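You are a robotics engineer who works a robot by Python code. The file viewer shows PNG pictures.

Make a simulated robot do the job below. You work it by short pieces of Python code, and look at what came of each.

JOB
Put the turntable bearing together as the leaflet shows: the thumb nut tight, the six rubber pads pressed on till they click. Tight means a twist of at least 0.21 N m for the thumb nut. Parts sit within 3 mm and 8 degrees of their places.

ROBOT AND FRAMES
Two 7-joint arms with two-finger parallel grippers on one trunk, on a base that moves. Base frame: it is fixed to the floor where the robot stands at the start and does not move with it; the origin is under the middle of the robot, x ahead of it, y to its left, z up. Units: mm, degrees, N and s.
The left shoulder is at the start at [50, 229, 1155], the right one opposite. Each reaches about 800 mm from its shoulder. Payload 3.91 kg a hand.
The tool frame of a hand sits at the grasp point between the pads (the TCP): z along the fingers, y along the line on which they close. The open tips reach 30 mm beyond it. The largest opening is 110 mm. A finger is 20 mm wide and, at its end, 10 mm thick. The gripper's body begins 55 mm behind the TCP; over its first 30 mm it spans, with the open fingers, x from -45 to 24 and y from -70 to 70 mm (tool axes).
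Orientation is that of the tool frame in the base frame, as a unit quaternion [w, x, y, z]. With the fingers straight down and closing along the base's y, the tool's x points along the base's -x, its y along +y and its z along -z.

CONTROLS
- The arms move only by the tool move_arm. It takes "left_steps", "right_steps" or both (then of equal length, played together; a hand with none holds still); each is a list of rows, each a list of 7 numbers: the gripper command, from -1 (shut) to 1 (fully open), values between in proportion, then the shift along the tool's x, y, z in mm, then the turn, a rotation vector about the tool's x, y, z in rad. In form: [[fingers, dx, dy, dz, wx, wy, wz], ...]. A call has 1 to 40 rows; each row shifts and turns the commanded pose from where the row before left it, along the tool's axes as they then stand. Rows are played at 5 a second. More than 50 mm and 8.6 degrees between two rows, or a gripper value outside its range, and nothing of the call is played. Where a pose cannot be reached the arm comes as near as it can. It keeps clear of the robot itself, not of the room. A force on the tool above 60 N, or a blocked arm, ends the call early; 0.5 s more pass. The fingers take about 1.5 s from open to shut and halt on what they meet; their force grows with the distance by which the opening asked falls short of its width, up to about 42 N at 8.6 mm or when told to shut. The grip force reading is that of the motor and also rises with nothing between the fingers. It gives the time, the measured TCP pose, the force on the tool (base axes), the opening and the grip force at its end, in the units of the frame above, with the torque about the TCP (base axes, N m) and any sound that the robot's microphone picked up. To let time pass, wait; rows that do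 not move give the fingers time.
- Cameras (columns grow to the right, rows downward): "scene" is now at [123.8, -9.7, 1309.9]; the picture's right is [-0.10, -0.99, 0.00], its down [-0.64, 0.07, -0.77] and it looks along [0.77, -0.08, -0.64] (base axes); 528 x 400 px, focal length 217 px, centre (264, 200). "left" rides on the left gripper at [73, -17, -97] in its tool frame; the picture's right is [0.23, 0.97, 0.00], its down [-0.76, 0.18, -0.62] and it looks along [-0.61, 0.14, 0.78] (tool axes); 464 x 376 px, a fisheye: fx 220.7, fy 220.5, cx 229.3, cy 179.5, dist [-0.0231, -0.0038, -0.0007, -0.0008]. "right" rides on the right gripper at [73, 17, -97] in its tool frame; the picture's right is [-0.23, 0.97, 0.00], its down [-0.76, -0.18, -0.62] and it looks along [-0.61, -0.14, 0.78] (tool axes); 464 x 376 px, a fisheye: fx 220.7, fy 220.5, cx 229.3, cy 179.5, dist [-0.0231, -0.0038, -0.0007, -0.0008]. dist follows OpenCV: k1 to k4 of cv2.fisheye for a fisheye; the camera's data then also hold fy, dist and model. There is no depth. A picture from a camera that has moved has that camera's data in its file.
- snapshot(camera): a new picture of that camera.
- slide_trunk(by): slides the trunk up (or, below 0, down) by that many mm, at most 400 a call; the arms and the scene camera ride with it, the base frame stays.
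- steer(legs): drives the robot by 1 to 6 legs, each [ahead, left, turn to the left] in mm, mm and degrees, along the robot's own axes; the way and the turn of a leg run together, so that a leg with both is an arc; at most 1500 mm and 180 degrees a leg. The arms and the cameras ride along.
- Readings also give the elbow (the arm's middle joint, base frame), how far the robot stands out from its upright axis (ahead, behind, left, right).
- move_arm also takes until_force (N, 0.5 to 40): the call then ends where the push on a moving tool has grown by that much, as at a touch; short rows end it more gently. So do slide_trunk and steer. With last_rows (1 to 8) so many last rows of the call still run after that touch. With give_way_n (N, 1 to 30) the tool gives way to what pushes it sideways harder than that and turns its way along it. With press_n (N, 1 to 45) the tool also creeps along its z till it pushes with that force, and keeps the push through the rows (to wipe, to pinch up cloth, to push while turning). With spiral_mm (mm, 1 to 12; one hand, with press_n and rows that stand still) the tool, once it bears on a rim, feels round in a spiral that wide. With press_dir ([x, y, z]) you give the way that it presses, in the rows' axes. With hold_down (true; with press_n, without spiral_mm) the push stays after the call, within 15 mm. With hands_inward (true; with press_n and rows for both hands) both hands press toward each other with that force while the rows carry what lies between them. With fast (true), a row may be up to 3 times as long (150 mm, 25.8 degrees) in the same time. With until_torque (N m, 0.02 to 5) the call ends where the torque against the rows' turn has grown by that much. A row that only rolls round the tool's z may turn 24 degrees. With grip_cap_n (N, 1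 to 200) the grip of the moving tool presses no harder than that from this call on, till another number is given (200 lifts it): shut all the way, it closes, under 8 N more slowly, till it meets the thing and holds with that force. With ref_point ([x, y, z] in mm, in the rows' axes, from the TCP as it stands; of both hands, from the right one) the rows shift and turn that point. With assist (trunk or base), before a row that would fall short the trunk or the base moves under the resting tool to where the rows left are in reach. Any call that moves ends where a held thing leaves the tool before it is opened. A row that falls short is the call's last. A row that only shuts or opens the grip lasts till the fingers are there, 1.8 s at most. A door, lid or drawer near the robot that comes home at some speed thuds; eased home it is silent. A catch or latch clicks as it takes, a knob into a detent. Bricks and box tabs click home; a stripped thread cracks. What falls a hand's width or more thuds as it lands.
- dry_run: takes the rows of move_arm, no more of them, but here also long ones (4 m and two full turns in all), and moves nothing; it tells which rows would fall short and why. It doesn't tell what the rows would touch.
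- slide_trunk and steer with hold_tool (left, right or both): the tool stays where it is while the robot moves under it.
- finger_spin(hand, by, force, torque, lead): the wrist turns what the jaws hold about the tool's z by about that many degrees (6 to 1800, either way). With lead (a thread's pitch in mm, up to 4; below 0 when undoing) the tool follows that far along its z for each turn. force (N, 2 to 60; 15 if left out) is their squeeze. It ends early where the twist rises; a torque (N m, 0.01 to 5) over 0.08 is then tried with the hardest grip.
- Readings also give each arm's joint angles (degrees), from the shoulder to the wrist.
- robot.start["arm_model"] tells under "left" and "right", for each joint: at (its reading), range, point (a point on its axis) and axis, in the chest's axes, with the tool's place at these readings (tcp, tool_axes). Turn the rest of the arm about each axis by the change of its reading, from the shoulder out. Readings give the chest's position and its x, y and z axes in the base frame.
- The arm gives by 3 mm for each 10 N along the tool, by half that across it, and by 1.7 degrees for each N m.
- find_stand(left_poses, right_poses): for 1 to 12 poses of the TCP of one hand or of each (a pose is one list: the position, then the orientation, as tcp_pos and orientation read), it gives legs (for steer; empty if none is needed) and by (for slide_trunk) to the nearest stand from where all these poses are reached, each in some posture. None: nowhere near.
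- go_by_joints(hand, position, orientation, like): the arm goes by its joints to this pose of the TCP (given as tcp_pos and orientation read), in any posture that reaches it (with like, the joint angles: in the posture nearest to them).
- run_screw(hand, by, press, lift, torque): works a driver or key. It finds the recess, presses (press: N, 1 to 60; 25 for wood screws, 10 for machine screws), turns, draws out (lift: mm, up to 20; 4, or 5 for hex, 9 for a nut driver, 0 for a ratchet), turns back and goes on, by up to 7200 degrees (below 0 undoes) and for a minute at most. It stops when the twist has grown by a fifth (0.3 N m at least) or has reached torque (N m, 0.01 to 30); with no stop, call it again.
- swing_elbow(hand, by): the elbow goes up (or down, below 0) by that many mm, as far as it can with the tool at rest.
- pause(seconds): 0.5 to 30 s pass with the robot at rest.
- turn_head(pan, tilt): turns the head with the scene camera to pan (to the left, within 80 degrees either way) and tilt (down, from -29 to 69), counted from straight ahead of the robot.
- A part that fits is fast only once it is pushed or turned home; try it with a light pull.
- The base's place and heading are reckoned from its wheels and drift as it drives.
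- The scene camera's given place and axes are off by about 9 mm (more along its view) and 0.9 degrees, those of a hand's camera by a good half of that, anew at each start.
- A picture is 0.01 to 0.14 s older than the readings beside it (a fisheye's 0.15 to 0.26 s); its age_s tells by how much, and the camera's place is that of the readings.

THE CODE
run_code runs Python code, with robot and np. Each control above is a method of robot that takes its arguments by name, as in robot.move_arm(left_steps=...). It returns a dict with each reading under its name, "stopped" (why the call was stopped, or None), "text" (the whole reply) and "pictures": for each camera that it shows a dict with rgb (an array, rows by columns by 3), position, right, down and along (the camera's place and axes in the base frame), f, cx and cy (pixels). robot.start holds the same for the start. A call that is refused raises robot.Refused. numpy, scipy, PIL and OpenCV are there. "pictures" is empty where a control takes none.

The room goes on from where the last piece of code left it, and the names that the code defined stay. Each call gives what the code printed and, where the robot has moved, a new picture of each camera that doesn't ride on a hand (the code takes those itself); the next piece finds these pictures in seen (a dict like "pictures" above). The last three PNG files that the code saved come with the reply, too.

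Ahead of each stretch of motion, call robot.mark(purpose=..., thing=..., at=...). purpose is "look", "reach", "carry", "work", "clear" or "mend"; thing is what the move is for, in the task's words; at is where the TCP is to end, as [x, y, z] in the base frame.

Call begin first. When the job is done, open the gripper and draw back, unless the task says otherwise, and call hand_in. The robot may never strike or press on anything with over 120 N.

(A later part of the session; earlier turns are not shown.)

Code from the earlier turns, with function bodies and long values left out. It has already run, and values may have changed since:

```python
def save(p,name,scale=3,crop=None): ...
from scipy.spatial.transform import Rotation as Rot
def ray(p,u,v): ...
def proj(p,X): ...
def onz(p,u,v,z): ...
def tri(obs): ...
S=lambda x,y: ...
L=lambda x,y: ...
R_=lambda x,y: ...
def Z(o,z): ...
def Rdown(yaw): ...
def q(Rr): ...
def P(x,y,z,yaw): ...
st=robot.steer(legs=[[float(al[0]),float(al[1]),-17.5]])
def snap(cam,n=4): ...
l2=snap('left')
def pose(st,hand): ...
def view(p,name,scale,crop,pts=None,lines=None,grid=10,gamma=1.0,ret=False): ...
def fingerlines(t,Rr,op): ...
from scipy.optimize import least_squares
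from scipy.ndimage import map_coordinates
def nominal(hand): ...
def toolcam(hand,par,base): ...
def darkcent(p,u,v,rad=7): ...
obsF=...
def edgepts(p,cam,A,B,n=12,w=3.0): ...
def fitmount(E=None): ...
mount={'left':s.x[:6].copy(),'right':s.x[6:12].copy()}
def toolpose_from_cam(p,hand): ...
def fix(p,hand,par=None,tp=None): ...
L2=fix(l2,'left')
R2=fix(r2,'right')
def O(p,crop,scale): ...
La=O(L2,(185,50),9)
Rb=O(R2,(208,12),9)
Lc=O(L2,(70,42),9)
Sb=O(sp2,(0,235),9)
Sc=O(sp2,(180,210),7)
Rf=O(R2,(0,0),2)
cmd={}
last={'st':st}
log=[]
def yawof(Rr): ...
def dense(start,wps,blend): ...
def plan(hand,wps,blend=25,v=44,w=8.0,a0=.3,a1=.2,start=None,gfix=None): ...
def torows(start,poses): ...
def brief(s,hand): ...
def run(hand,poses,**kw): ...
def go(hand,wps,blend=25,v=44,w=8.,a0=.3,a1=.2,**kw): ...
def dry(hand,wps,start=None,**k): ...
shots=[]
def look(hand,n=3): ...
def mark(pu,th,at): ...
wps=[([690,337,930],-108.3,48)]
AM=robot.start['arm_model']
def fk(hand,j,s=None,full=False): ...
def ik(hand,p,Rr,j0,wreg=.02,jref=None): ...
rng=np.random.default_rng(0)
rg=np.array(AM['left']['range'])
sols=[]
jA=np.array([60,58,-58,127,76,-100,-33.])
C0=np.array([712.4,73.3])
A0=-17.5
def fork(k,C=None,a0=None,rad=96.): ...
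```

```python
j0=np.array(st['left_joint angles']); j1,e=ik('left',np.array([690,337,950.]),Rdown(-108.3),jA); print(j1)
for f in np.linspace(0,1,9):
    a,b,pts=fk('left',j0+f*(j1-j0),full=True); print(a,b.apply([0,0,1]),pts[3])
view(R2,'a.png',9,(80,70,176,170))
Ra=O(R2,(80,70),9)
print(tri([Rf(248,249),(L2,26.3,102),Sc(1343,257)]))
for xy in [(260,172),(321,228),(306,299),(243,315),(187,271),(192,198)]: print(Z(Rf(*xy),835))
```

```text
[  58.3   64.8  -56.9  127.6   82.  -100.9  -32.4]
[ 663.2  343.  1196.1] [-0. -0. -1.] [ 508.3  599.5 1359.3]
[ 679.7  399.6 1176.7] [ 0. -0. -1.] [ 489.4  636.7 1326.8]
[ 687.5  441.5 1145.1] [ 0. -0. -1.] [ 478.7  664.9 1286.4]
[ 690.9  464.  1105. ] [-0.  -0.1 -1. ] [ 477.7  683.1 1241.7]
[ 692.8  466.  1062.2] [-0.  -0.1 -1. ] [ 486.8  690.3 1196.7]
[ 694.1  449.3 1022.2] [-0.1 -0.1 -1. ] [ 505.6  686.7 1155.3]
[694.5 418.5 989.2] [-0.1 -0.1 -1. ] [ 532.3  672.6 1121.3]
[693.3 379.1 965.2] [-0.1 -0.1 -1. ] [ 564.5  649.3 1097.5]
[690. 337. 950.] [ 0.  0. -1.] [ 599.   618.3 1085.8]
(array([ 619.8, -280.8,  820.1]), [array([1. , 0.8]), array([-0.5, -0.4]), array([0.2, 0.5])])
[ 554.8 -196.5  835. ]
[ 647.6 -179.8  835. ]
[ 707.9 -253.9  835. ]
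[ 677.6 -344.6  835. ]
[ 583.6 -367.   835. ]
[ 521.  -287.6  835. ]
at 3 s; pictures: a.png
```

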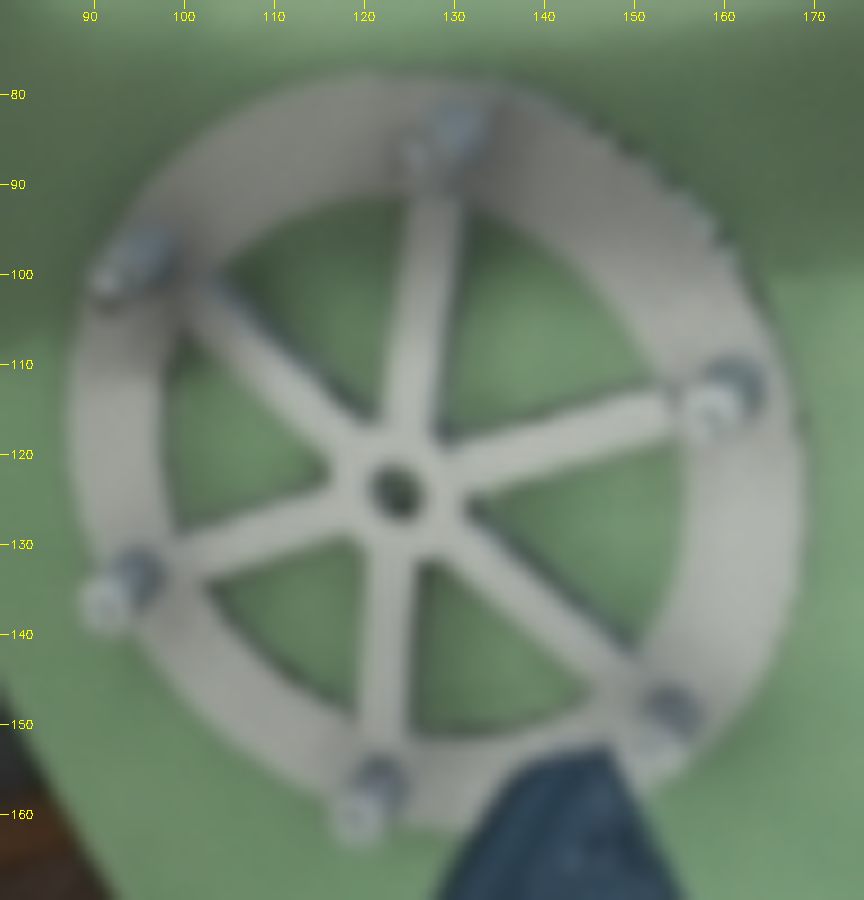

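```python
wr=[([617,-276,990],10.7,80)]
dry('right',wr)
mark('reach','top ring',[617,-276,990])
go('right',wr)
R3=look('right')
mark('reach','roller 1',[690,337,950])
s=robot.go_by_joints(hand='left',position=[690.,337.,950.],orientation=[float(x) for x in q(Rdown(-108.3))],like=[float(x) for x in j1])
last['st']=s; cmd['left']=[np.array([690.,337,950]),Rdown(-108.3),110.]; brief(s,'left')
L3=look('left')
view(L3,'a.png',3,(0,0,464,260),grid=20); view(R3,'b.png',3,(0,0,464,260),grid=20)
```

```text
right hand would fall short: row 11 (row 11: joint 7 at its end (1 is at the shoulder); short by 9.0 mm and 1.0 degrees; another posture of the arm reaches the last pose; with assist the robot looks for a place from which the rows are in reach)
t=5.3 stop=None tcp=[ 618.4 -269.4  992.8] yaw=10.1 tilt=[ 0.1 -0.2] cmd=[ 617. -276.  990.] F=[1.4, -0.2, 1.3] M=[0.02, -0.03, -0.02] op=80.5 gf=0.0 j=[90.3, 61.9, -85.4, 96.9, -89.3, 94.6, -172.6]
    ['right hand out of reach, approached as far as the arm can: row 11 (row 11: joint 7 at its end (1 is at the shoulder); short by 8.0 mm and 1.0 degrees)', "right joints allow a turn about the tool's z of: [340.0, 0.0]"]
shot 0 cam-tcp [ 618.2 -269.8  992.7] read [ 618.4 -269.4  992.8] cmd [ 617. -276.  990.] yaw 9.94
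t=8.6 stop=None tcp=[689.7 338.2 950.9] yaw=-108.6 tilt=[ 0.  -0.3] cmd=[690. 337. 950.] F=[-0.2, 0.1, 0.3] M=[0.01, -0.04, -0.02] op=110.0 gf=0.1 j=[57.8, 64.5, -56.2, 127.6, 81.7, -101.3, -32.5]
shot 1 cam-tcp [690.4 337.5 950.1] read [689.7 338.2 950.9] cmd [690. 337. 950.] yaw -108.49
at 9 s; pictures: scene, a.png, b.png
```

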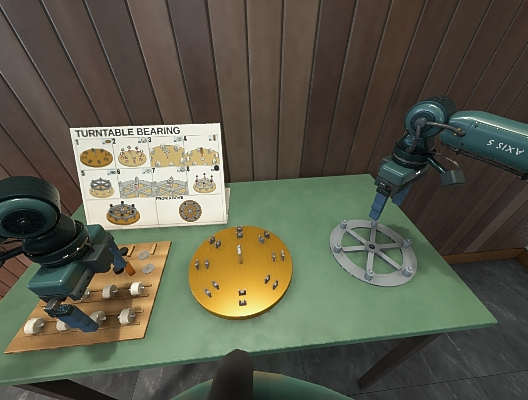

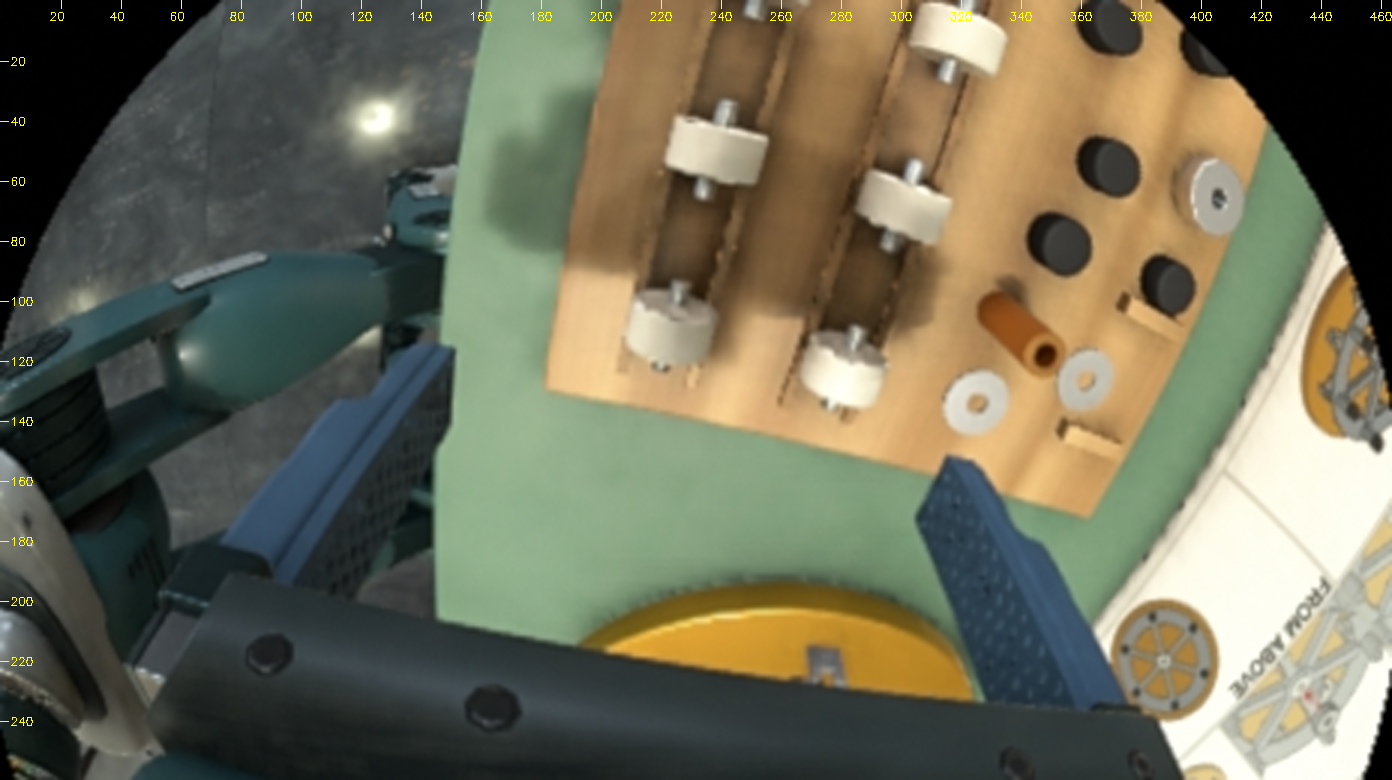

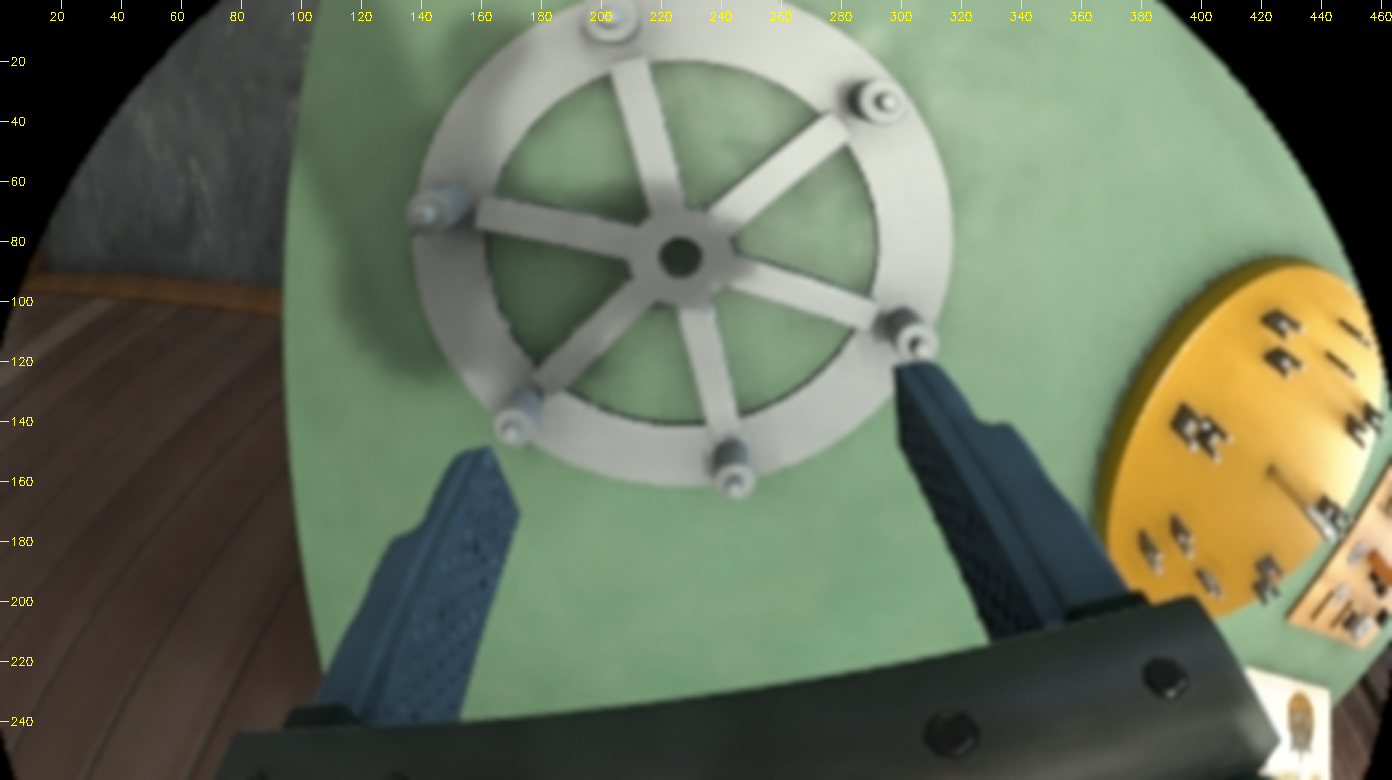

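```python
t,Rr=pose(last['st'],'right'); cmd['right']=[t,Rr,80.]
print(last['st']['chest position'])
view(L3,'a.png',10,(195,25,325,145)); view(L3,'b.png',10,(305,35,425,160))
```

```text
[272.9, 196.1, 1154.2]
at 9 s; pictures: a.png, b.png
```

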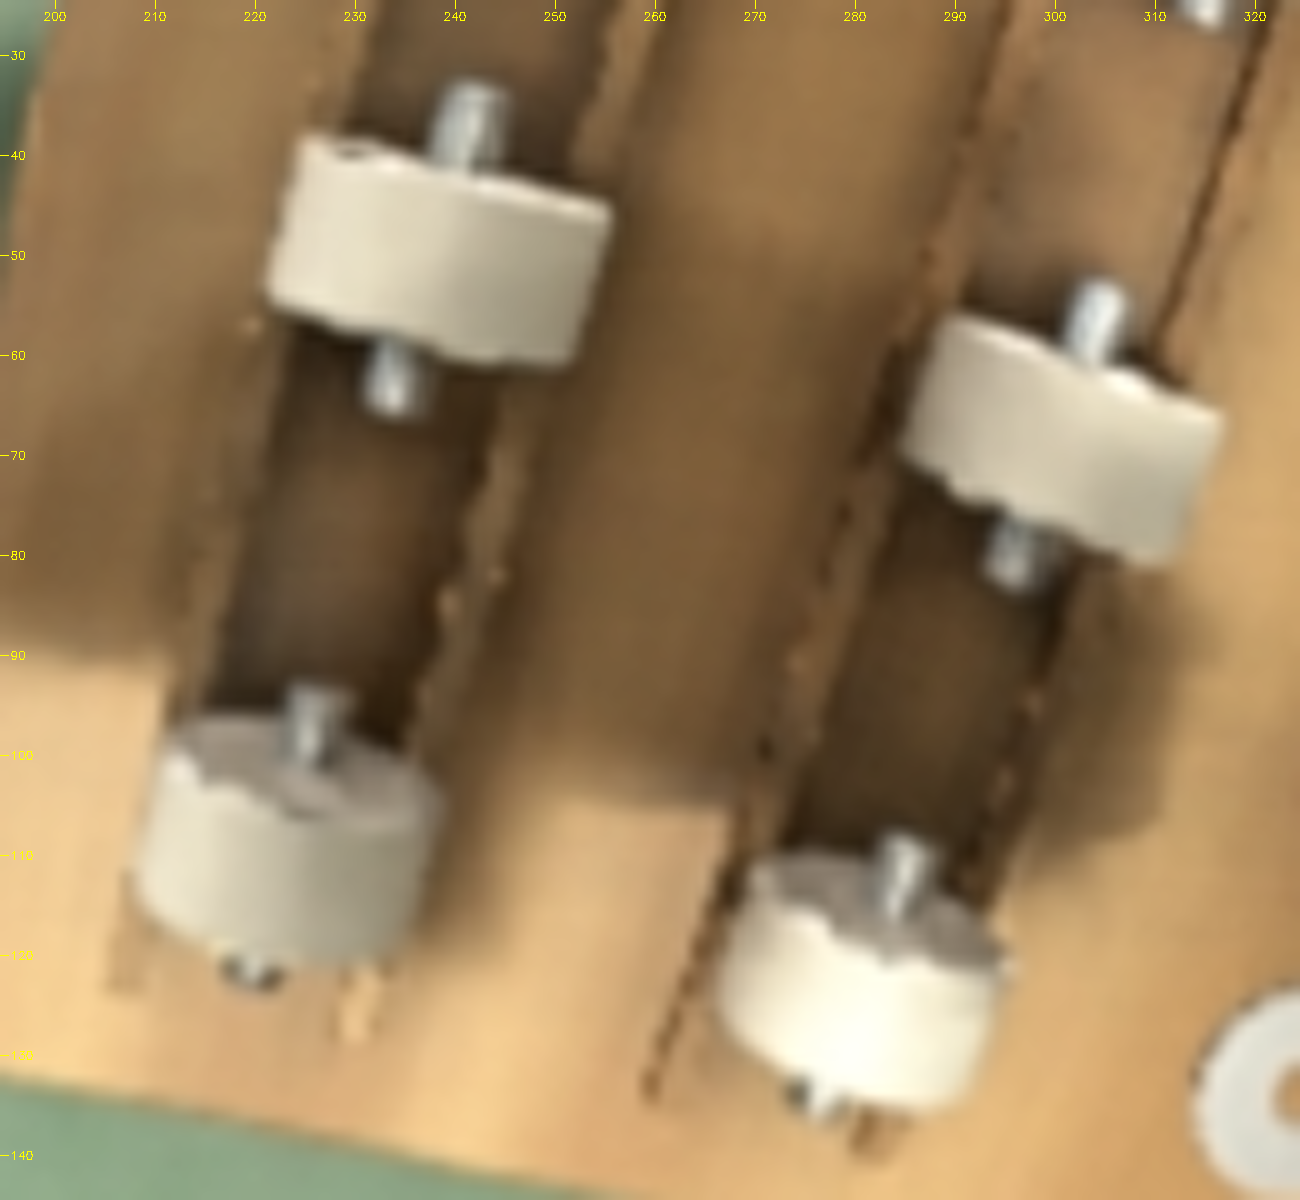

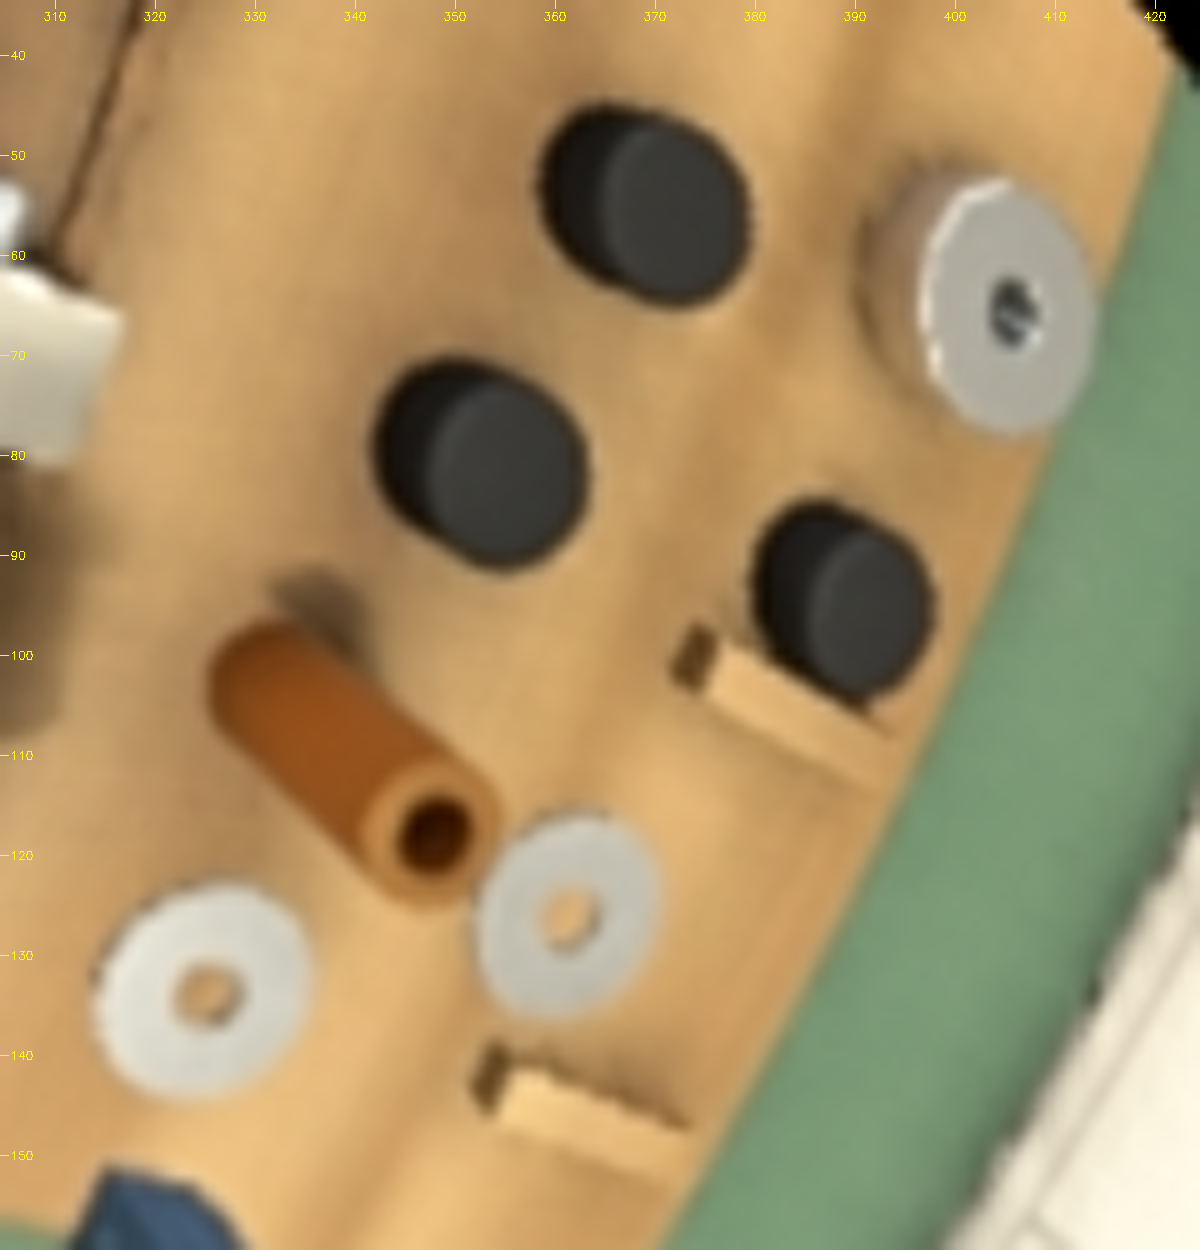

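```python
from scipy.spatial import ConvexHull
from scipy.ndimage import spline_filter, gaussian_filter
def prep(p):
    if 'spl' not in p:
        g=p['rgb'].astype(float); p['spl']=[spline_filter(g[...,c],3) for c in range(3)]
    return p['spl']
def samp(p,U,V): return np.stack([map_coordinates(c,[V,U],order=3,prefilter=False,mode='nearest') for c in prep(p)],-1)
def find_edges(p,uv,nn,w=2.5,chan=None):
    s=np.arange(-w,w+.001,.1); d=np.stack([-nn[:,1],nn[:,0]],1)
    pr=np.mean([samp(p,uv[:,0,None]+s*nn[:,0,None]+k*d[:,0,None],uv[:,1,None]+s*nn[:,1,None]+k*d[:,1,None]) for k in (-.6,0,.6)],0)
    g=np.gradient(pr,.1,axis=1)
    gr=np.linalg.norm(g,axis=2) if chan is None else g@np.array(chan)
    i=gr.argmax(1); ok=(i>1)&(i<len(s)-2); mag=gr.max(1)
    return uv+s[i][:,None]*nn,ok&(mag>6),mag
def basis(ax):
    ax=np.array(ax,float); ax/=np.linalg.norm(ax); a=np.cross(ax,[0,0,1.] if abs(ax[2])<.9 else [0,1.,0]); a/=np.linalg.norm(a); return a,np.cross(ax,a),ax
def circ(c,ax,r,n=48):
    a,b,_=basis(ax); t=np.linspace(0,2*np.pi,n+1); return np.array(c)+r*(np.cos(t)[:,None]*a+np.sin(t)[:,None]*b)
def hull_samples(p,V,step=1.5):
    # silhouette of convex vertex set: returns (i,j,f) mixes and outward normals
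    uv=proj(p,V); hv=ConvexHull(uv).vertices; out=[]; acc=0
    for i,j in zip(hv,np.roll(hv,-1)):
        d=uv[j]-uv[i]; Ln=np.linalg.norm(d)
        if Ln<1e-6: continue
        while acc<Ln: out.append((i,j,acc/Ln,d[1]/Ln,-d[0]/Ln)); acc+=step
        acc-=Ln
    o=np.array(out); return o[:,0].astype(int),o[:,1].astype(int),o[:,2],o[:,3:5]
def fit_shapes(items,x0,prior=None,iters=(3,2,1.5),verbose=True,camf=None):
    # items: list of (view, vertex function of x, chan, keep function or None)
    x=np.array(x0,float); camf=camf or (lambda p,x:p)
    for w in iters:
        M=[]
        for p,vf,chan,keep in items:
            V=vf(x); pc=camf(p,x); i,j,f,nn=hull_samples(pc,V); X=V[i]*(1-f[:,None])+V[j]*f[:,None]; uv=proj(pc,X)
            e,ok,mag=find_edges(p,uv,nn,w,chan); ok&=(uv[:,0]>3)&(uv[:,1]>3)&(uv[:,0]<p['rgb'].shape[1]-4)
            if keep: ok&=keep(uv,X)
            M.append((p,vf,i[ok],j[ok],f[ok],nn[ok],e[ok]))
        def res(x):
            o=[]
            for p,vf,i,j,f,nn,e in M:
                V=vf(x); o.append(((proj(camf(p,x),V[i]*(1-f[:,None])+V[j]*f[:,None])-e)*nn).sum(1)/.3)
            if prior: o.append(np.array(prior(x),float))
            return np.concatenate(o)
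        s=least_squares(res,x,loss='cauchy'); x=s.x
    if verbose: print('fit',np.round(x,2),'n',len(s.fun),'med px %.2f'%(np.median(np.abs(s.fun))*.3))
    fit_shapes.M=M
    return x
def hdir(a): return np.array([np.cos(np.radians(a)),np.sin(np.radians(a)),0])
def rollV(c,a,r,w): d=hdir(a); return np.vstack([circ(np.array(c)+d*w/2,d,r)[:-1],circ(np.array(c)-d*w/2,d,r)[:-1]])
def cylV(c,r,h,ax=(0,0,1)): return np.vstack([circ(c,ax,r)[:-1],circ(np.array(c)-np.array(ax)*h,ax,r)[:-1]])
np.set_printoptions(precision=2,suppress=True)
Lb=O(L3,(305,35),10); Lr=O(L3,(195,25),10)
for n,a,b in [('w1',La(264,689),Lb(207,995)),('w2',La(322,853),Lb(568,918)),('nut',La(657,998),Lb(1012,311)),('sleeve top',La(414,762),Lb(433,835)),('pad',La(535,772),Lb(510,475)),('pad',La(659,830),Lb(677,213)),('trayFR',La(263,45),(L3,181.5,129.3)),('trayBR',La(70,940),(L3,363,171.8)),
  ('r1',La(391,255),Lr(285,845)),('r2',La(646,320),Lr(438,255)),('r5',La(326,490),Lr(860,985)),('r6',La(575,551),Lr(1060,440))]:
    print(n,*tri([a,b]))
```

```text
w1 [796.16 296.25 835.44] [array([-0.2, -1.9]), array([3.6, 0.5])]
w2 [847.98 304.55 829.59] [array([-0.7, -1.7]), array([ 3.3, -0.2])]
nut [902.73 392.01 830.15] [array([-1. , -0.7]), array([ 1.5, -1.3])]
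sleeve top [801.6  332.48 870.82] [array([-0.6, -2.1]), array([4.6, 0. ])]
pad [823.64 361.41 838.84] [array([-0.6, -1.5]), array([ 3.3, -0.4])]
pad [849.88 393.36 827.37] [array([-0.9, -1. ]), array([ 2.3, -1.1])]
trayFR [637.39 313.89 839.5 ] [array([ 0.6, -0.7]), array([1.4, 1.1])]
trayBR [871.13 232.62 827.81] [array([-0.6, -1.4]), array([ 2.4, -0.1])]
r1 [684.22 338.69 860.96] [array([ 0.8, -1.1]), array([2.5, 1.7])]
r2 [699.96 391.28 873.6 ] [array([ 0.7, -0.6]), array([1.7, 1.6])]
r5 [738.21 319.15 855.32] [array([ 0.4, -1.9]), array([4.1, 1.5])]
r6 [752.77 374.24 866.3 ] [array([ 0.4, -2. ]), array([4.9, 1.7])]
at 9 s; pictures: none, as the robot has not moved
```

```python
PTS={'w1':[La(264,689),Lb(207,995)],'w2':[La(322,853),Lb(568,918)],'nut':[La(657,998),Lb(1012,311)],'slv':[La(414,762),Lb(433,835)],'p1':[La(535,772),Lb(510,475)],'p2':[La(659,830),Lb(677,213)],
 'tFR':[La(263,45),(L3,181.5,129.3)],'tBR':[La(70,940),(L3,363,171.8)],'r1':[La(391,255),Lr(285,845)],'r2':[La(646,320),Lr(438,255)],'r5':[La(326,490),Lr(860,985)],'r6':[La(575,551),Lr(1060,440)]}
for n,o in PTS.items(): print(n,*tri([(p['raw'],u,v) for p,u,v in o]))
PTS['w1']+=[Rf(751,160),Sb(1336,302)]; PTS['w2']+=[Rf(765,193),Sb(1291,183)]; PTS['nut']+=[Rf(822,205),Sb(955,140)]; PTS['tFR']+=[Rf(715,25),Sb(1297,925)]; PTS['tBR']+=[Rf(724,228),Sb(1542,55)]
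PTS['slv']+=[Sb(1129,256)]
PTS['ptop']=[Rb(724,685),Lc(300,667),Sc(414,252)]; PTS['pbot']=[Rb(650,610),Lc(422,563),Sc(428,368),(R3,423.5,156)]
PTS['ffi']=[Rb(595,253),Lc(412,265),Sc(437,576)]; PTS['fli']=[Rb(1020,582),Lc(700,620)]; PTS['flo']=[Rb(1112,578),Lc(787,632)]
PTS['hub']=[Ra(396,493),(L2,26.3,102),Sc(1343,257),(R3,226.4,85.2)]
def scenefix(p,par):
    o=dict(p); M=np.stack([p['right'],p['down'],p['along']],1); o['position']=p['position']+M@par[:3]
    M2=M@Rot.from_rotvec(np.radians(par[3:6])).as_matrix(); o['right'],o['down'],o['along']=M2.T; return o
def bundle(PTS):
    names=list(PTS); X0=np.array([tri(PTS[n])[0] for n in names])
    def res(x):
        cams={}; o=[]
        for i,n in enumerate(names):
            X=x[18+3*i:21+3*i]
            for p,u,v in PTS[n]:
                if id(p) not in cams:
                    cams[id(p)]=scenefix(p,x[12:18]) if 'hand' not in p else fix(p['raw'],p['hand'],x[:6] if p['hand']=='left' else x[6:12],(p['t'],p['R']))
                o+=list((proj(cams[id(p)],X)-[u,v])/.5)
        o+=list(x[:3]/4)+list(x[3:6]/.4)+list(x[6:9]/4)+list(x[9:12]/.4)+list(x[12:15]/6)+list(x[15:18]/.6)
        return np.array(o)
    s=least_squares(res,np.r_[np.zeros(18),X0.ravel()],loss='soft_l1')
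    sd=np.sqrt(np.diag(np.linalg.inv(s.jac.T@s.jac)))
    print(s.x[:18].reshape(3,6),'\n',sd[:18].reshape(3,6),'rms',np.sqrt(np.mean(s.fun**2)))
    return s,dict(zip(names,s.x[18:].reshape(-1,3)))
sb,XX=bundle(PTS); print(XX)
```

```text
w1 [797.14 298.81 833.96] [array([0. , 0.1]), array([-0.3, -0.1])]
w2 [846.03 308.65 834.13] [array([0.1, 0.1]), array([-0.2, -0. ])]
nut [886.61 395.13 852.65] [array([0.1, 0. ]), array([-0.1,  0.1])]
slv [800.94 336.39 873.65] [array([0., 0.]), array([-0., -0.])]
p1 [820.13 365.79 847.14] [array([0.2, 0.3]), array([-0.7,  0.1])]
p2 [837.36 396.79 849.75] [array([0.2, 0.2]), array([-0.6,  0.3])]
tFR [634.66 314.9  827.55] [array([-0.3,  0.4]), array([-0.7, -0.6])]
tBR [869.75 235.95 830.51] [array([0.1, 0.3]), array([-0.5,  0. ])]
r1 [684.46 340.16 847.69] [array([-0.2,  0.3]), array([-0.6, -0.4])]
r2 [703.5  396.14 848.13] [array([-0.3,  0.3]), array([-0.7, -0.7])]
r5 [740.28 320.59 847.4 ] [array([0. , 0.1]), array([-0.2, -0.1])]
r6 [757.76 377.6  853.6 ] [array([0., 0.]), array([-0.1, -0.1])]
[[-0.49  1.1  -0.19  0.22 -0.05  0.31]
 [-0.78 -1.41  3.21 -0.25  0.24  0.08]
 [-2.56 -2.57 -9.4  -0.05  0.48  1.36]] 
 [[1.94 1.72 3.19 0.28 0.27 0.22]
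 [2.74 2.25 3.36 0.26 0.28 0.22]
 [3.32 4.2  3.05 0.39 0.29 0.28]] rms 0.43549002790246966
{'w1': array([798.03, 296.43, 831.74]), 'w2': array([847.12, 306.27, 831.94]), 'nut': array([891.32, 392.91, 847.12]), 'slv': array([801.88, 334.35, 871.81]), 'p1': array([822.95, 363.64, 843.05]), 'p2': array([841.64, 395.15, 844.05]), 'tFR': array([634.55, 313.65, 827.26]), 'tBR': array([870.04, 233.51, 829.13]), 'r1': array([684.63, 339.06, 847.93]), 'r2': array([703.97, 394.82, 848.85]), 'r5': array([740.4 , 318.98, 846.29]), 'r6': array([758.52, 376.09, 851.46]), 'ptop': array([705.03,  76.91, 909.31]), 'pbot': array([703.97,  77.55, 843.76]), 'ffi': array([625.13, 102.75, 852.76]), 'fli': array([731.47, 156.92, 853.44]), 'flo': array([738.93, 178.76, 853.6 ]), 'hub': array([ 607.92, -272.83,  827.99])}
at 9 s; pictures: none, as the robot has not moved
```

```python
mark('reach','roller 1',[686,338.5,900])
go('left',[([686,338.5,900],-108.3,44)])
L4=look('left')
view(L4,'a.png',3,(0,0,464,260),grid=20); view(L4,'b.png',8,(170,30,340,190),gamma=.8)
```

```text
t=10.0 stop=None tcp=[686.3 337.5 899.5] yaw=-108.4 tilt=[0. 0.] cmd=[686.  338.5 900. ] F=[0.3, 0.1, -0.1] M=[-0.03, 0.0, 0.01] op=43.8 gf=0.0 j=[51.5, 64.8, -59.8, 127.0, 74.4, -94.9, -33.5]
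    ["left joints allow a turn about the tool's z of: [140.0, -210.0]"]
shot 2 cam-tcp [686.61 338.46 899.69] read [686.3 337.5 899.5] cmd [686.  338.5 900. ] yaw -108.35
at 10 s; pictures: scene, a.png, b.png
```

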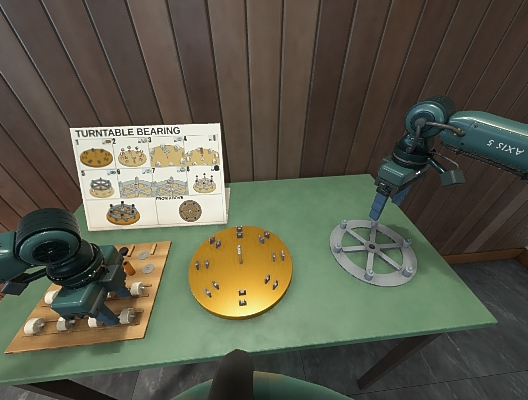

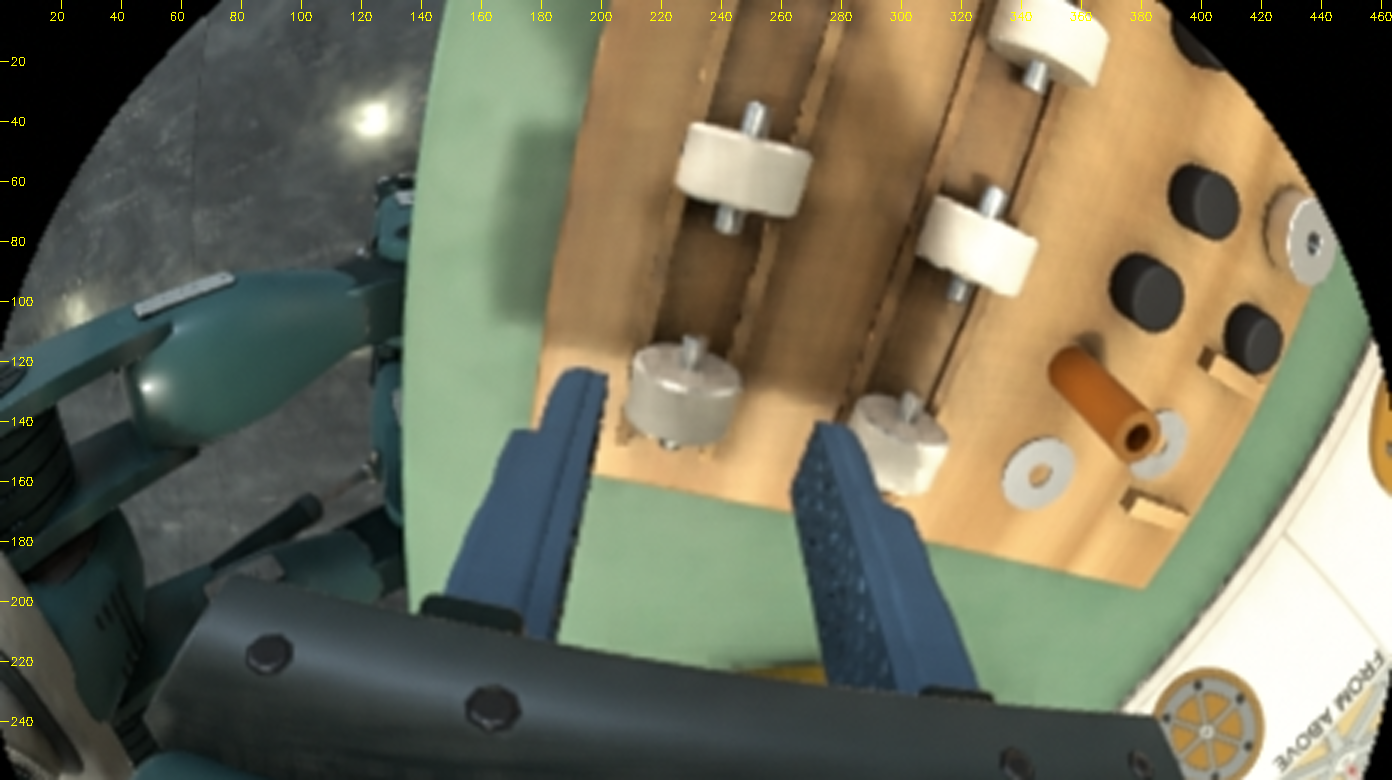

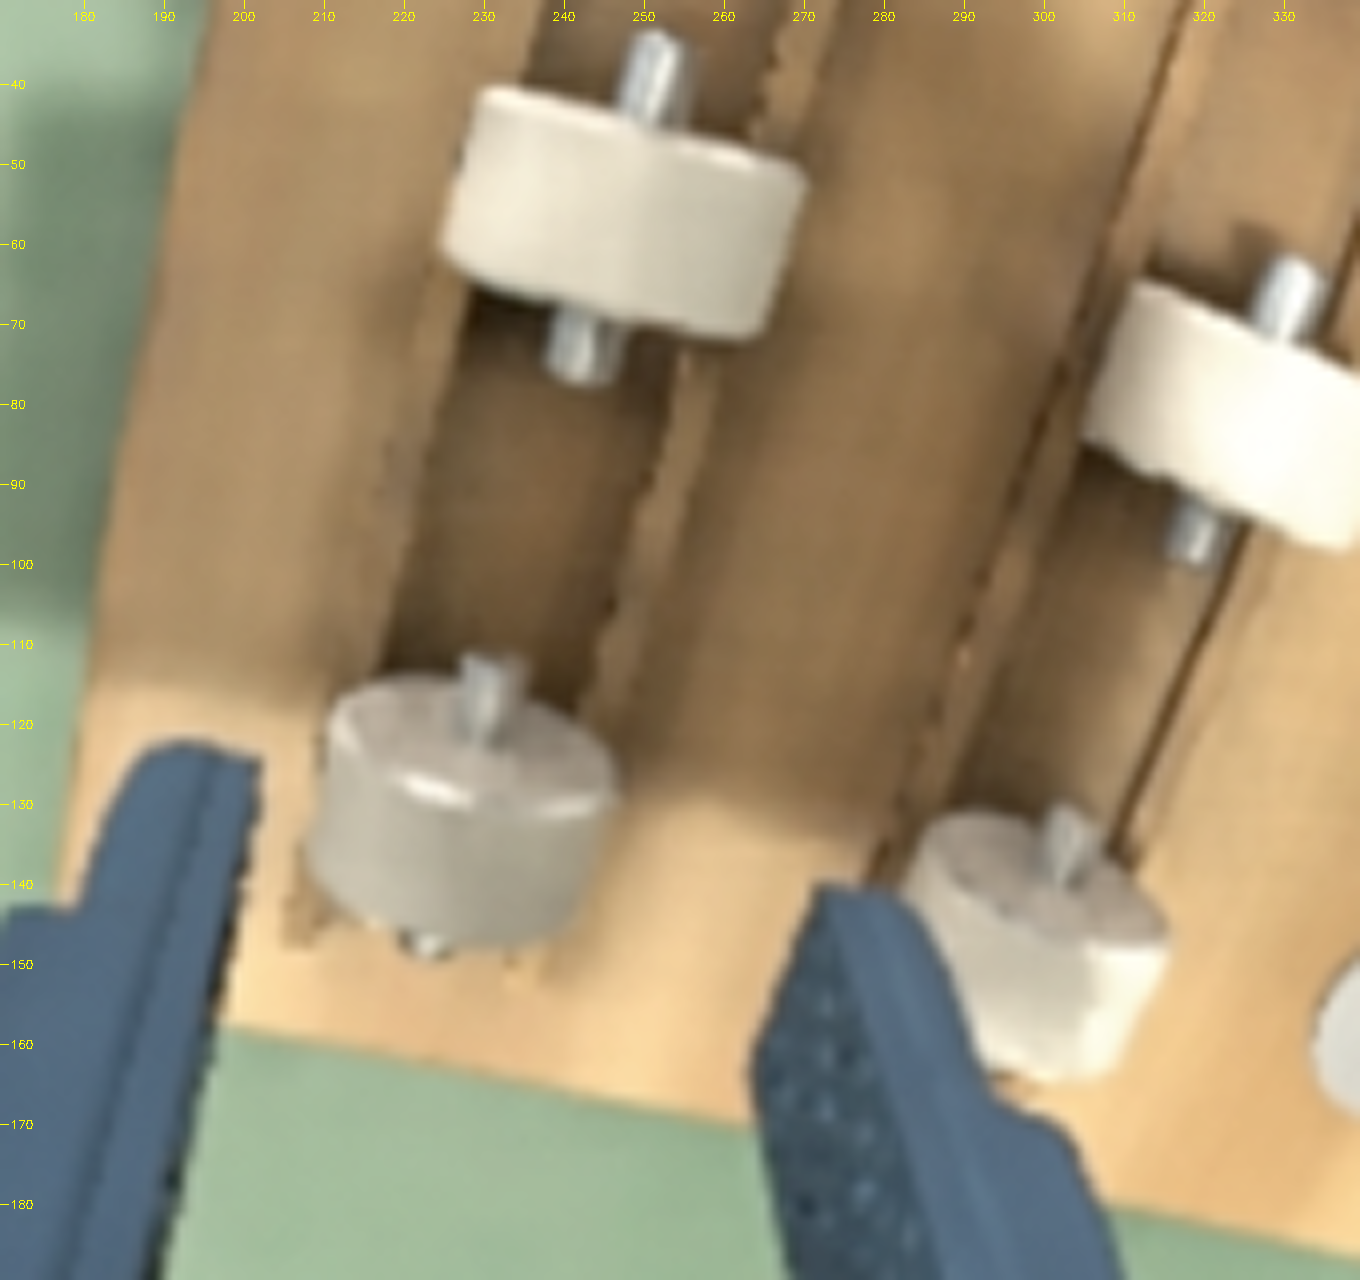

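```python
c4=[((10,-21.9,30),(202.2,124.6)),((10,21.9,30),(271.4,139.8)),((-10,21.9,30),(263.3,163.9))]
cam=toolcam('left',mount['left'],l2)
for X,uv in c4: print(proj(cam,X)-uv)
def resF(x):
    cam=toolcam('left',x[:6],l2); o=[]
    for X,uv in obsF['left']['c']+c4:
        X=np.array([X[0]*x[7]/10,X[1]+np.sign(X[1])*x[6],30]); o+=list((proj(cam,X)-uv)/.4)
    sx,sz,y1,y2=x[8:12]
    for y,uv in zip((-y2,-y1,y1,y2),obsF['left']['s']): o+=list((proj(cam,[sx,y,sz])-uv)/.5)
    return np.r_[o,x[:3]/6,x[3:6]/.5]
s=least_squares(resF,np.r_[mount['left'],0,10,22,-62,25,45]); print(s.x,s.fun,np.sqrt(np.diag(np.linalg.inv(s.jac.T@s.jac))))
# image circle
g=L3['rgb'].max(2)>12; pts=[]
for y in list(range(0,60,3))+list(range(330,376,3)):
    xs=np.where(g[y])[0]; pts+=[(xs[0]-.5,y),(xs[-1]+.5,y)]
pts=np.array(pts); sc=least_squares(lambda x:np.hypot(pts[:,0]-x[0],pts[:,1]-x[1])-x[2],[230,180,240],loss='soft_l1'); print('circle',sc.x)
L4b=O(L4,(170,30),8)
view(L4,'b.png',10,(325,45,450,200))
for nm,par in (('nominal',np.zeros(6)),('finger',mount['left'])):
    A,B=fix(L3['raw'],'left',par),fix(L4['raw'],'left',par)
    for c in ([685,339,846],[704,395,846],[740,319,846],[759,376,846]):
        x=fit_shapes([(p,lambda x:rollV(x[:3],x[3],x[4],x[5]),None,None) for p in (A,B)],np.r_[np.array(c)+(par[:3]*[0,0,-1]+[-4,-5,0] if nm=='finger' else 0),71.7,13.5,14],iters=(5,4,3,2,1.5))
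```

```text
[ 1.18 -1.2 ]
[ 0.23 -1.32]
[-1.37 -0.39]
[ -5.31  -1.9    1.7    0.22   0.16  -0.27   0.92   9.55  23.64 -64.53
  24.72  45.13] [-0.03  0.64  0.16  0.81  0.42  1.14 -0.54  0.27 -0.21 -0.62  1.27 -0.42
 -1.09 -1.79 -0.01  0.26  0.03 -0.43 -0.09  0.5   0.11 -0.33 -0.88 -0.32
  0.28  0.45  0.32 -0.53] [1.13 0.61 1.   0.18 0.47 0.17 0.28 0.14 1.17 0.92 0.52 0.88]
circle [229.36 179.39 238.48]
fit [684.75 337.35 839.38  71.2   13.79  15.75] n 124 med px 0.23
fit [704.38 395.41 839.45  71.25  14.31  15.68] n 149 med px 0.21
fit [741.66 319.84 843.36  72.39  13.89  15.02] n 114 med px 0.19
fit [762.24 375.95 840.17  71.14  14.22  15.66] n 137 med px 0.20
fit [680.93 331.55 834.59  71.78  13.85  15.82] n 127 med px 0.25
fit [700.24 390.12 835.24  71.73  14.31  15.61] n 149 med px 0.20
fit [738.22 314.56 838.88  73.03  13.94  15.01] n 114 med px 0.20
fit [758.12 371.17 836.28  71.78  14.2   15.51] n 137 med px 0.21
at 10 s; pictures: b.png
```

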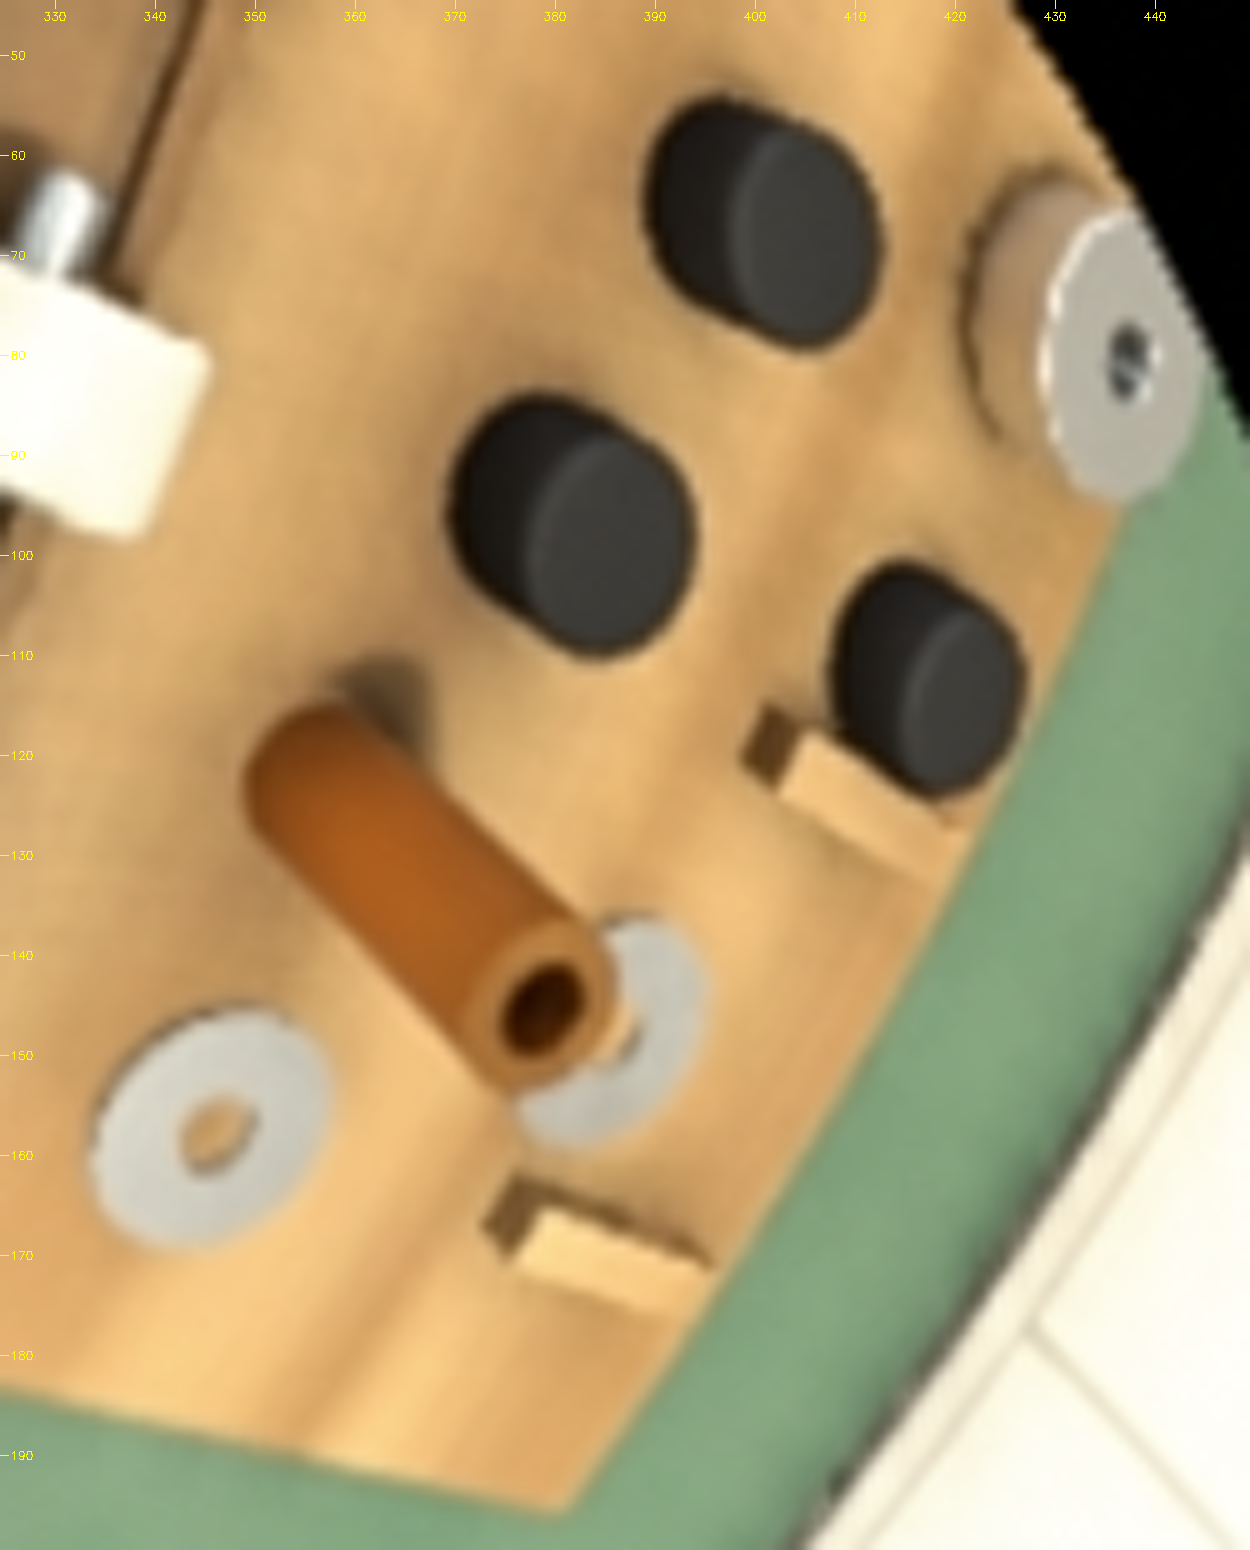

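```python
mount['left']=np.array([-5.31,-1.9,1.7,.22,.16,-.27])
def refix(p,par=None,w=None):
    # blend the three estimates of the tool pose
    t1,R1=toolpose_from_cam(p['raw'],p['hand']); t=t1
    if 'st' in p:
        t2,R2_=pose(p['st'],p['hand']); t=(t1+t2)/2
    o=fix(p['raw'],p['hand'],par,(t,R1))
    for k in ('cmd','st','spl'):
        if k in p: o[k]=p[k]
    return o
L3=refix(L3); L4=refix(L4)
def f4(x,i): return rollV([x[4+2*i],x[5+2*i],x[0]],x[1],x[2],x[3])
x=fit_shapes([(p,lambda x,i=i:f4(x,i),None,None) for p in (L3,L4) for i in range(4)],[837,71.7,14,15.6,681,332,700,390,738,315,758,371],iters=(5,4,3,2,1.5))
rz=x[0]; r1=x[4:6]
```

```text
fit [844.33  71.11  13.62  14.93 681.23 336.4  699.91 392.02 737.07 317.83
 755.78 373.62] n 529 med px 0.28
at 10 s; pictures: none, as the robot has not moved
```

```python
def gridV(x,i,j):
    d=hdir(x[3]); e=hdir(x[3]-90); return rollV(x[:3]+60*i*d+60*j*e,x[3],x[4],x[5])
for p in (L3,L4):
    xg=fit_shapes([(p,lambda x,i=i,j=j:gridV(x,i,j),None,None) for i in (0,1) for j in (0,1)],[680.5,334.5,841,71.3,14,15.3],iters=(4,3,2,1.5))
def rollpos(i,j): return xg[:3]+60*i*hdir(xg[3])+60*j*hdir(xg[3]-90)
def grip(hand,op,n=1,**kw):
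    c=cmd[hand]; return run(hand,[[c[0],c[1],op]]*n,**kw)
c=rollpos(0,0); tgt=c+[0,0,24]; yawT=xg[3]-180; print(tgt,yawT)
mark('reach','roller 1',tgt)
ps=plan('left',[(tgt,yawT,44)]); ps.append([ps[-1][0],ps[-1][1],23.])
run('left',ps)
L5=look('left'); view(L5,'a.png',8,(170,90,340,220),gamma=.8)
```

```text
fit [680.95 335.45 841.24  71.52  13.79  15.51] n 237 med px 0.26
fit [681.26 334.66 840.95  71.63  13.98  15.11] n 285 med px 0.21
[681.26 334.66 864.95] -108.36682535168455
t=11.6 stop=None tcp=[679.5 333.  865.8] yaw=-108.5 tilt=[0. 0.] cmd=[681.26 334.66 864.95] F=[-0.5, 0.5, 0.2] M=[0.03, 0.0, 0.01] op=26.9 gf=17.8 j=[47.5, 63.7, -62.4, 125.9, 69.0, -91.0, -33.2]
    ["left joints allow a turn about the tool's z of: [140.0, -220.0]"]
shot 3 cam-tcp [680.77 334.12 866.03] read [679.5 333.  865.8] cmd [681.26 334.66 864.95] yaw -108.40
at 12 s; pictures: scene, a.png
```

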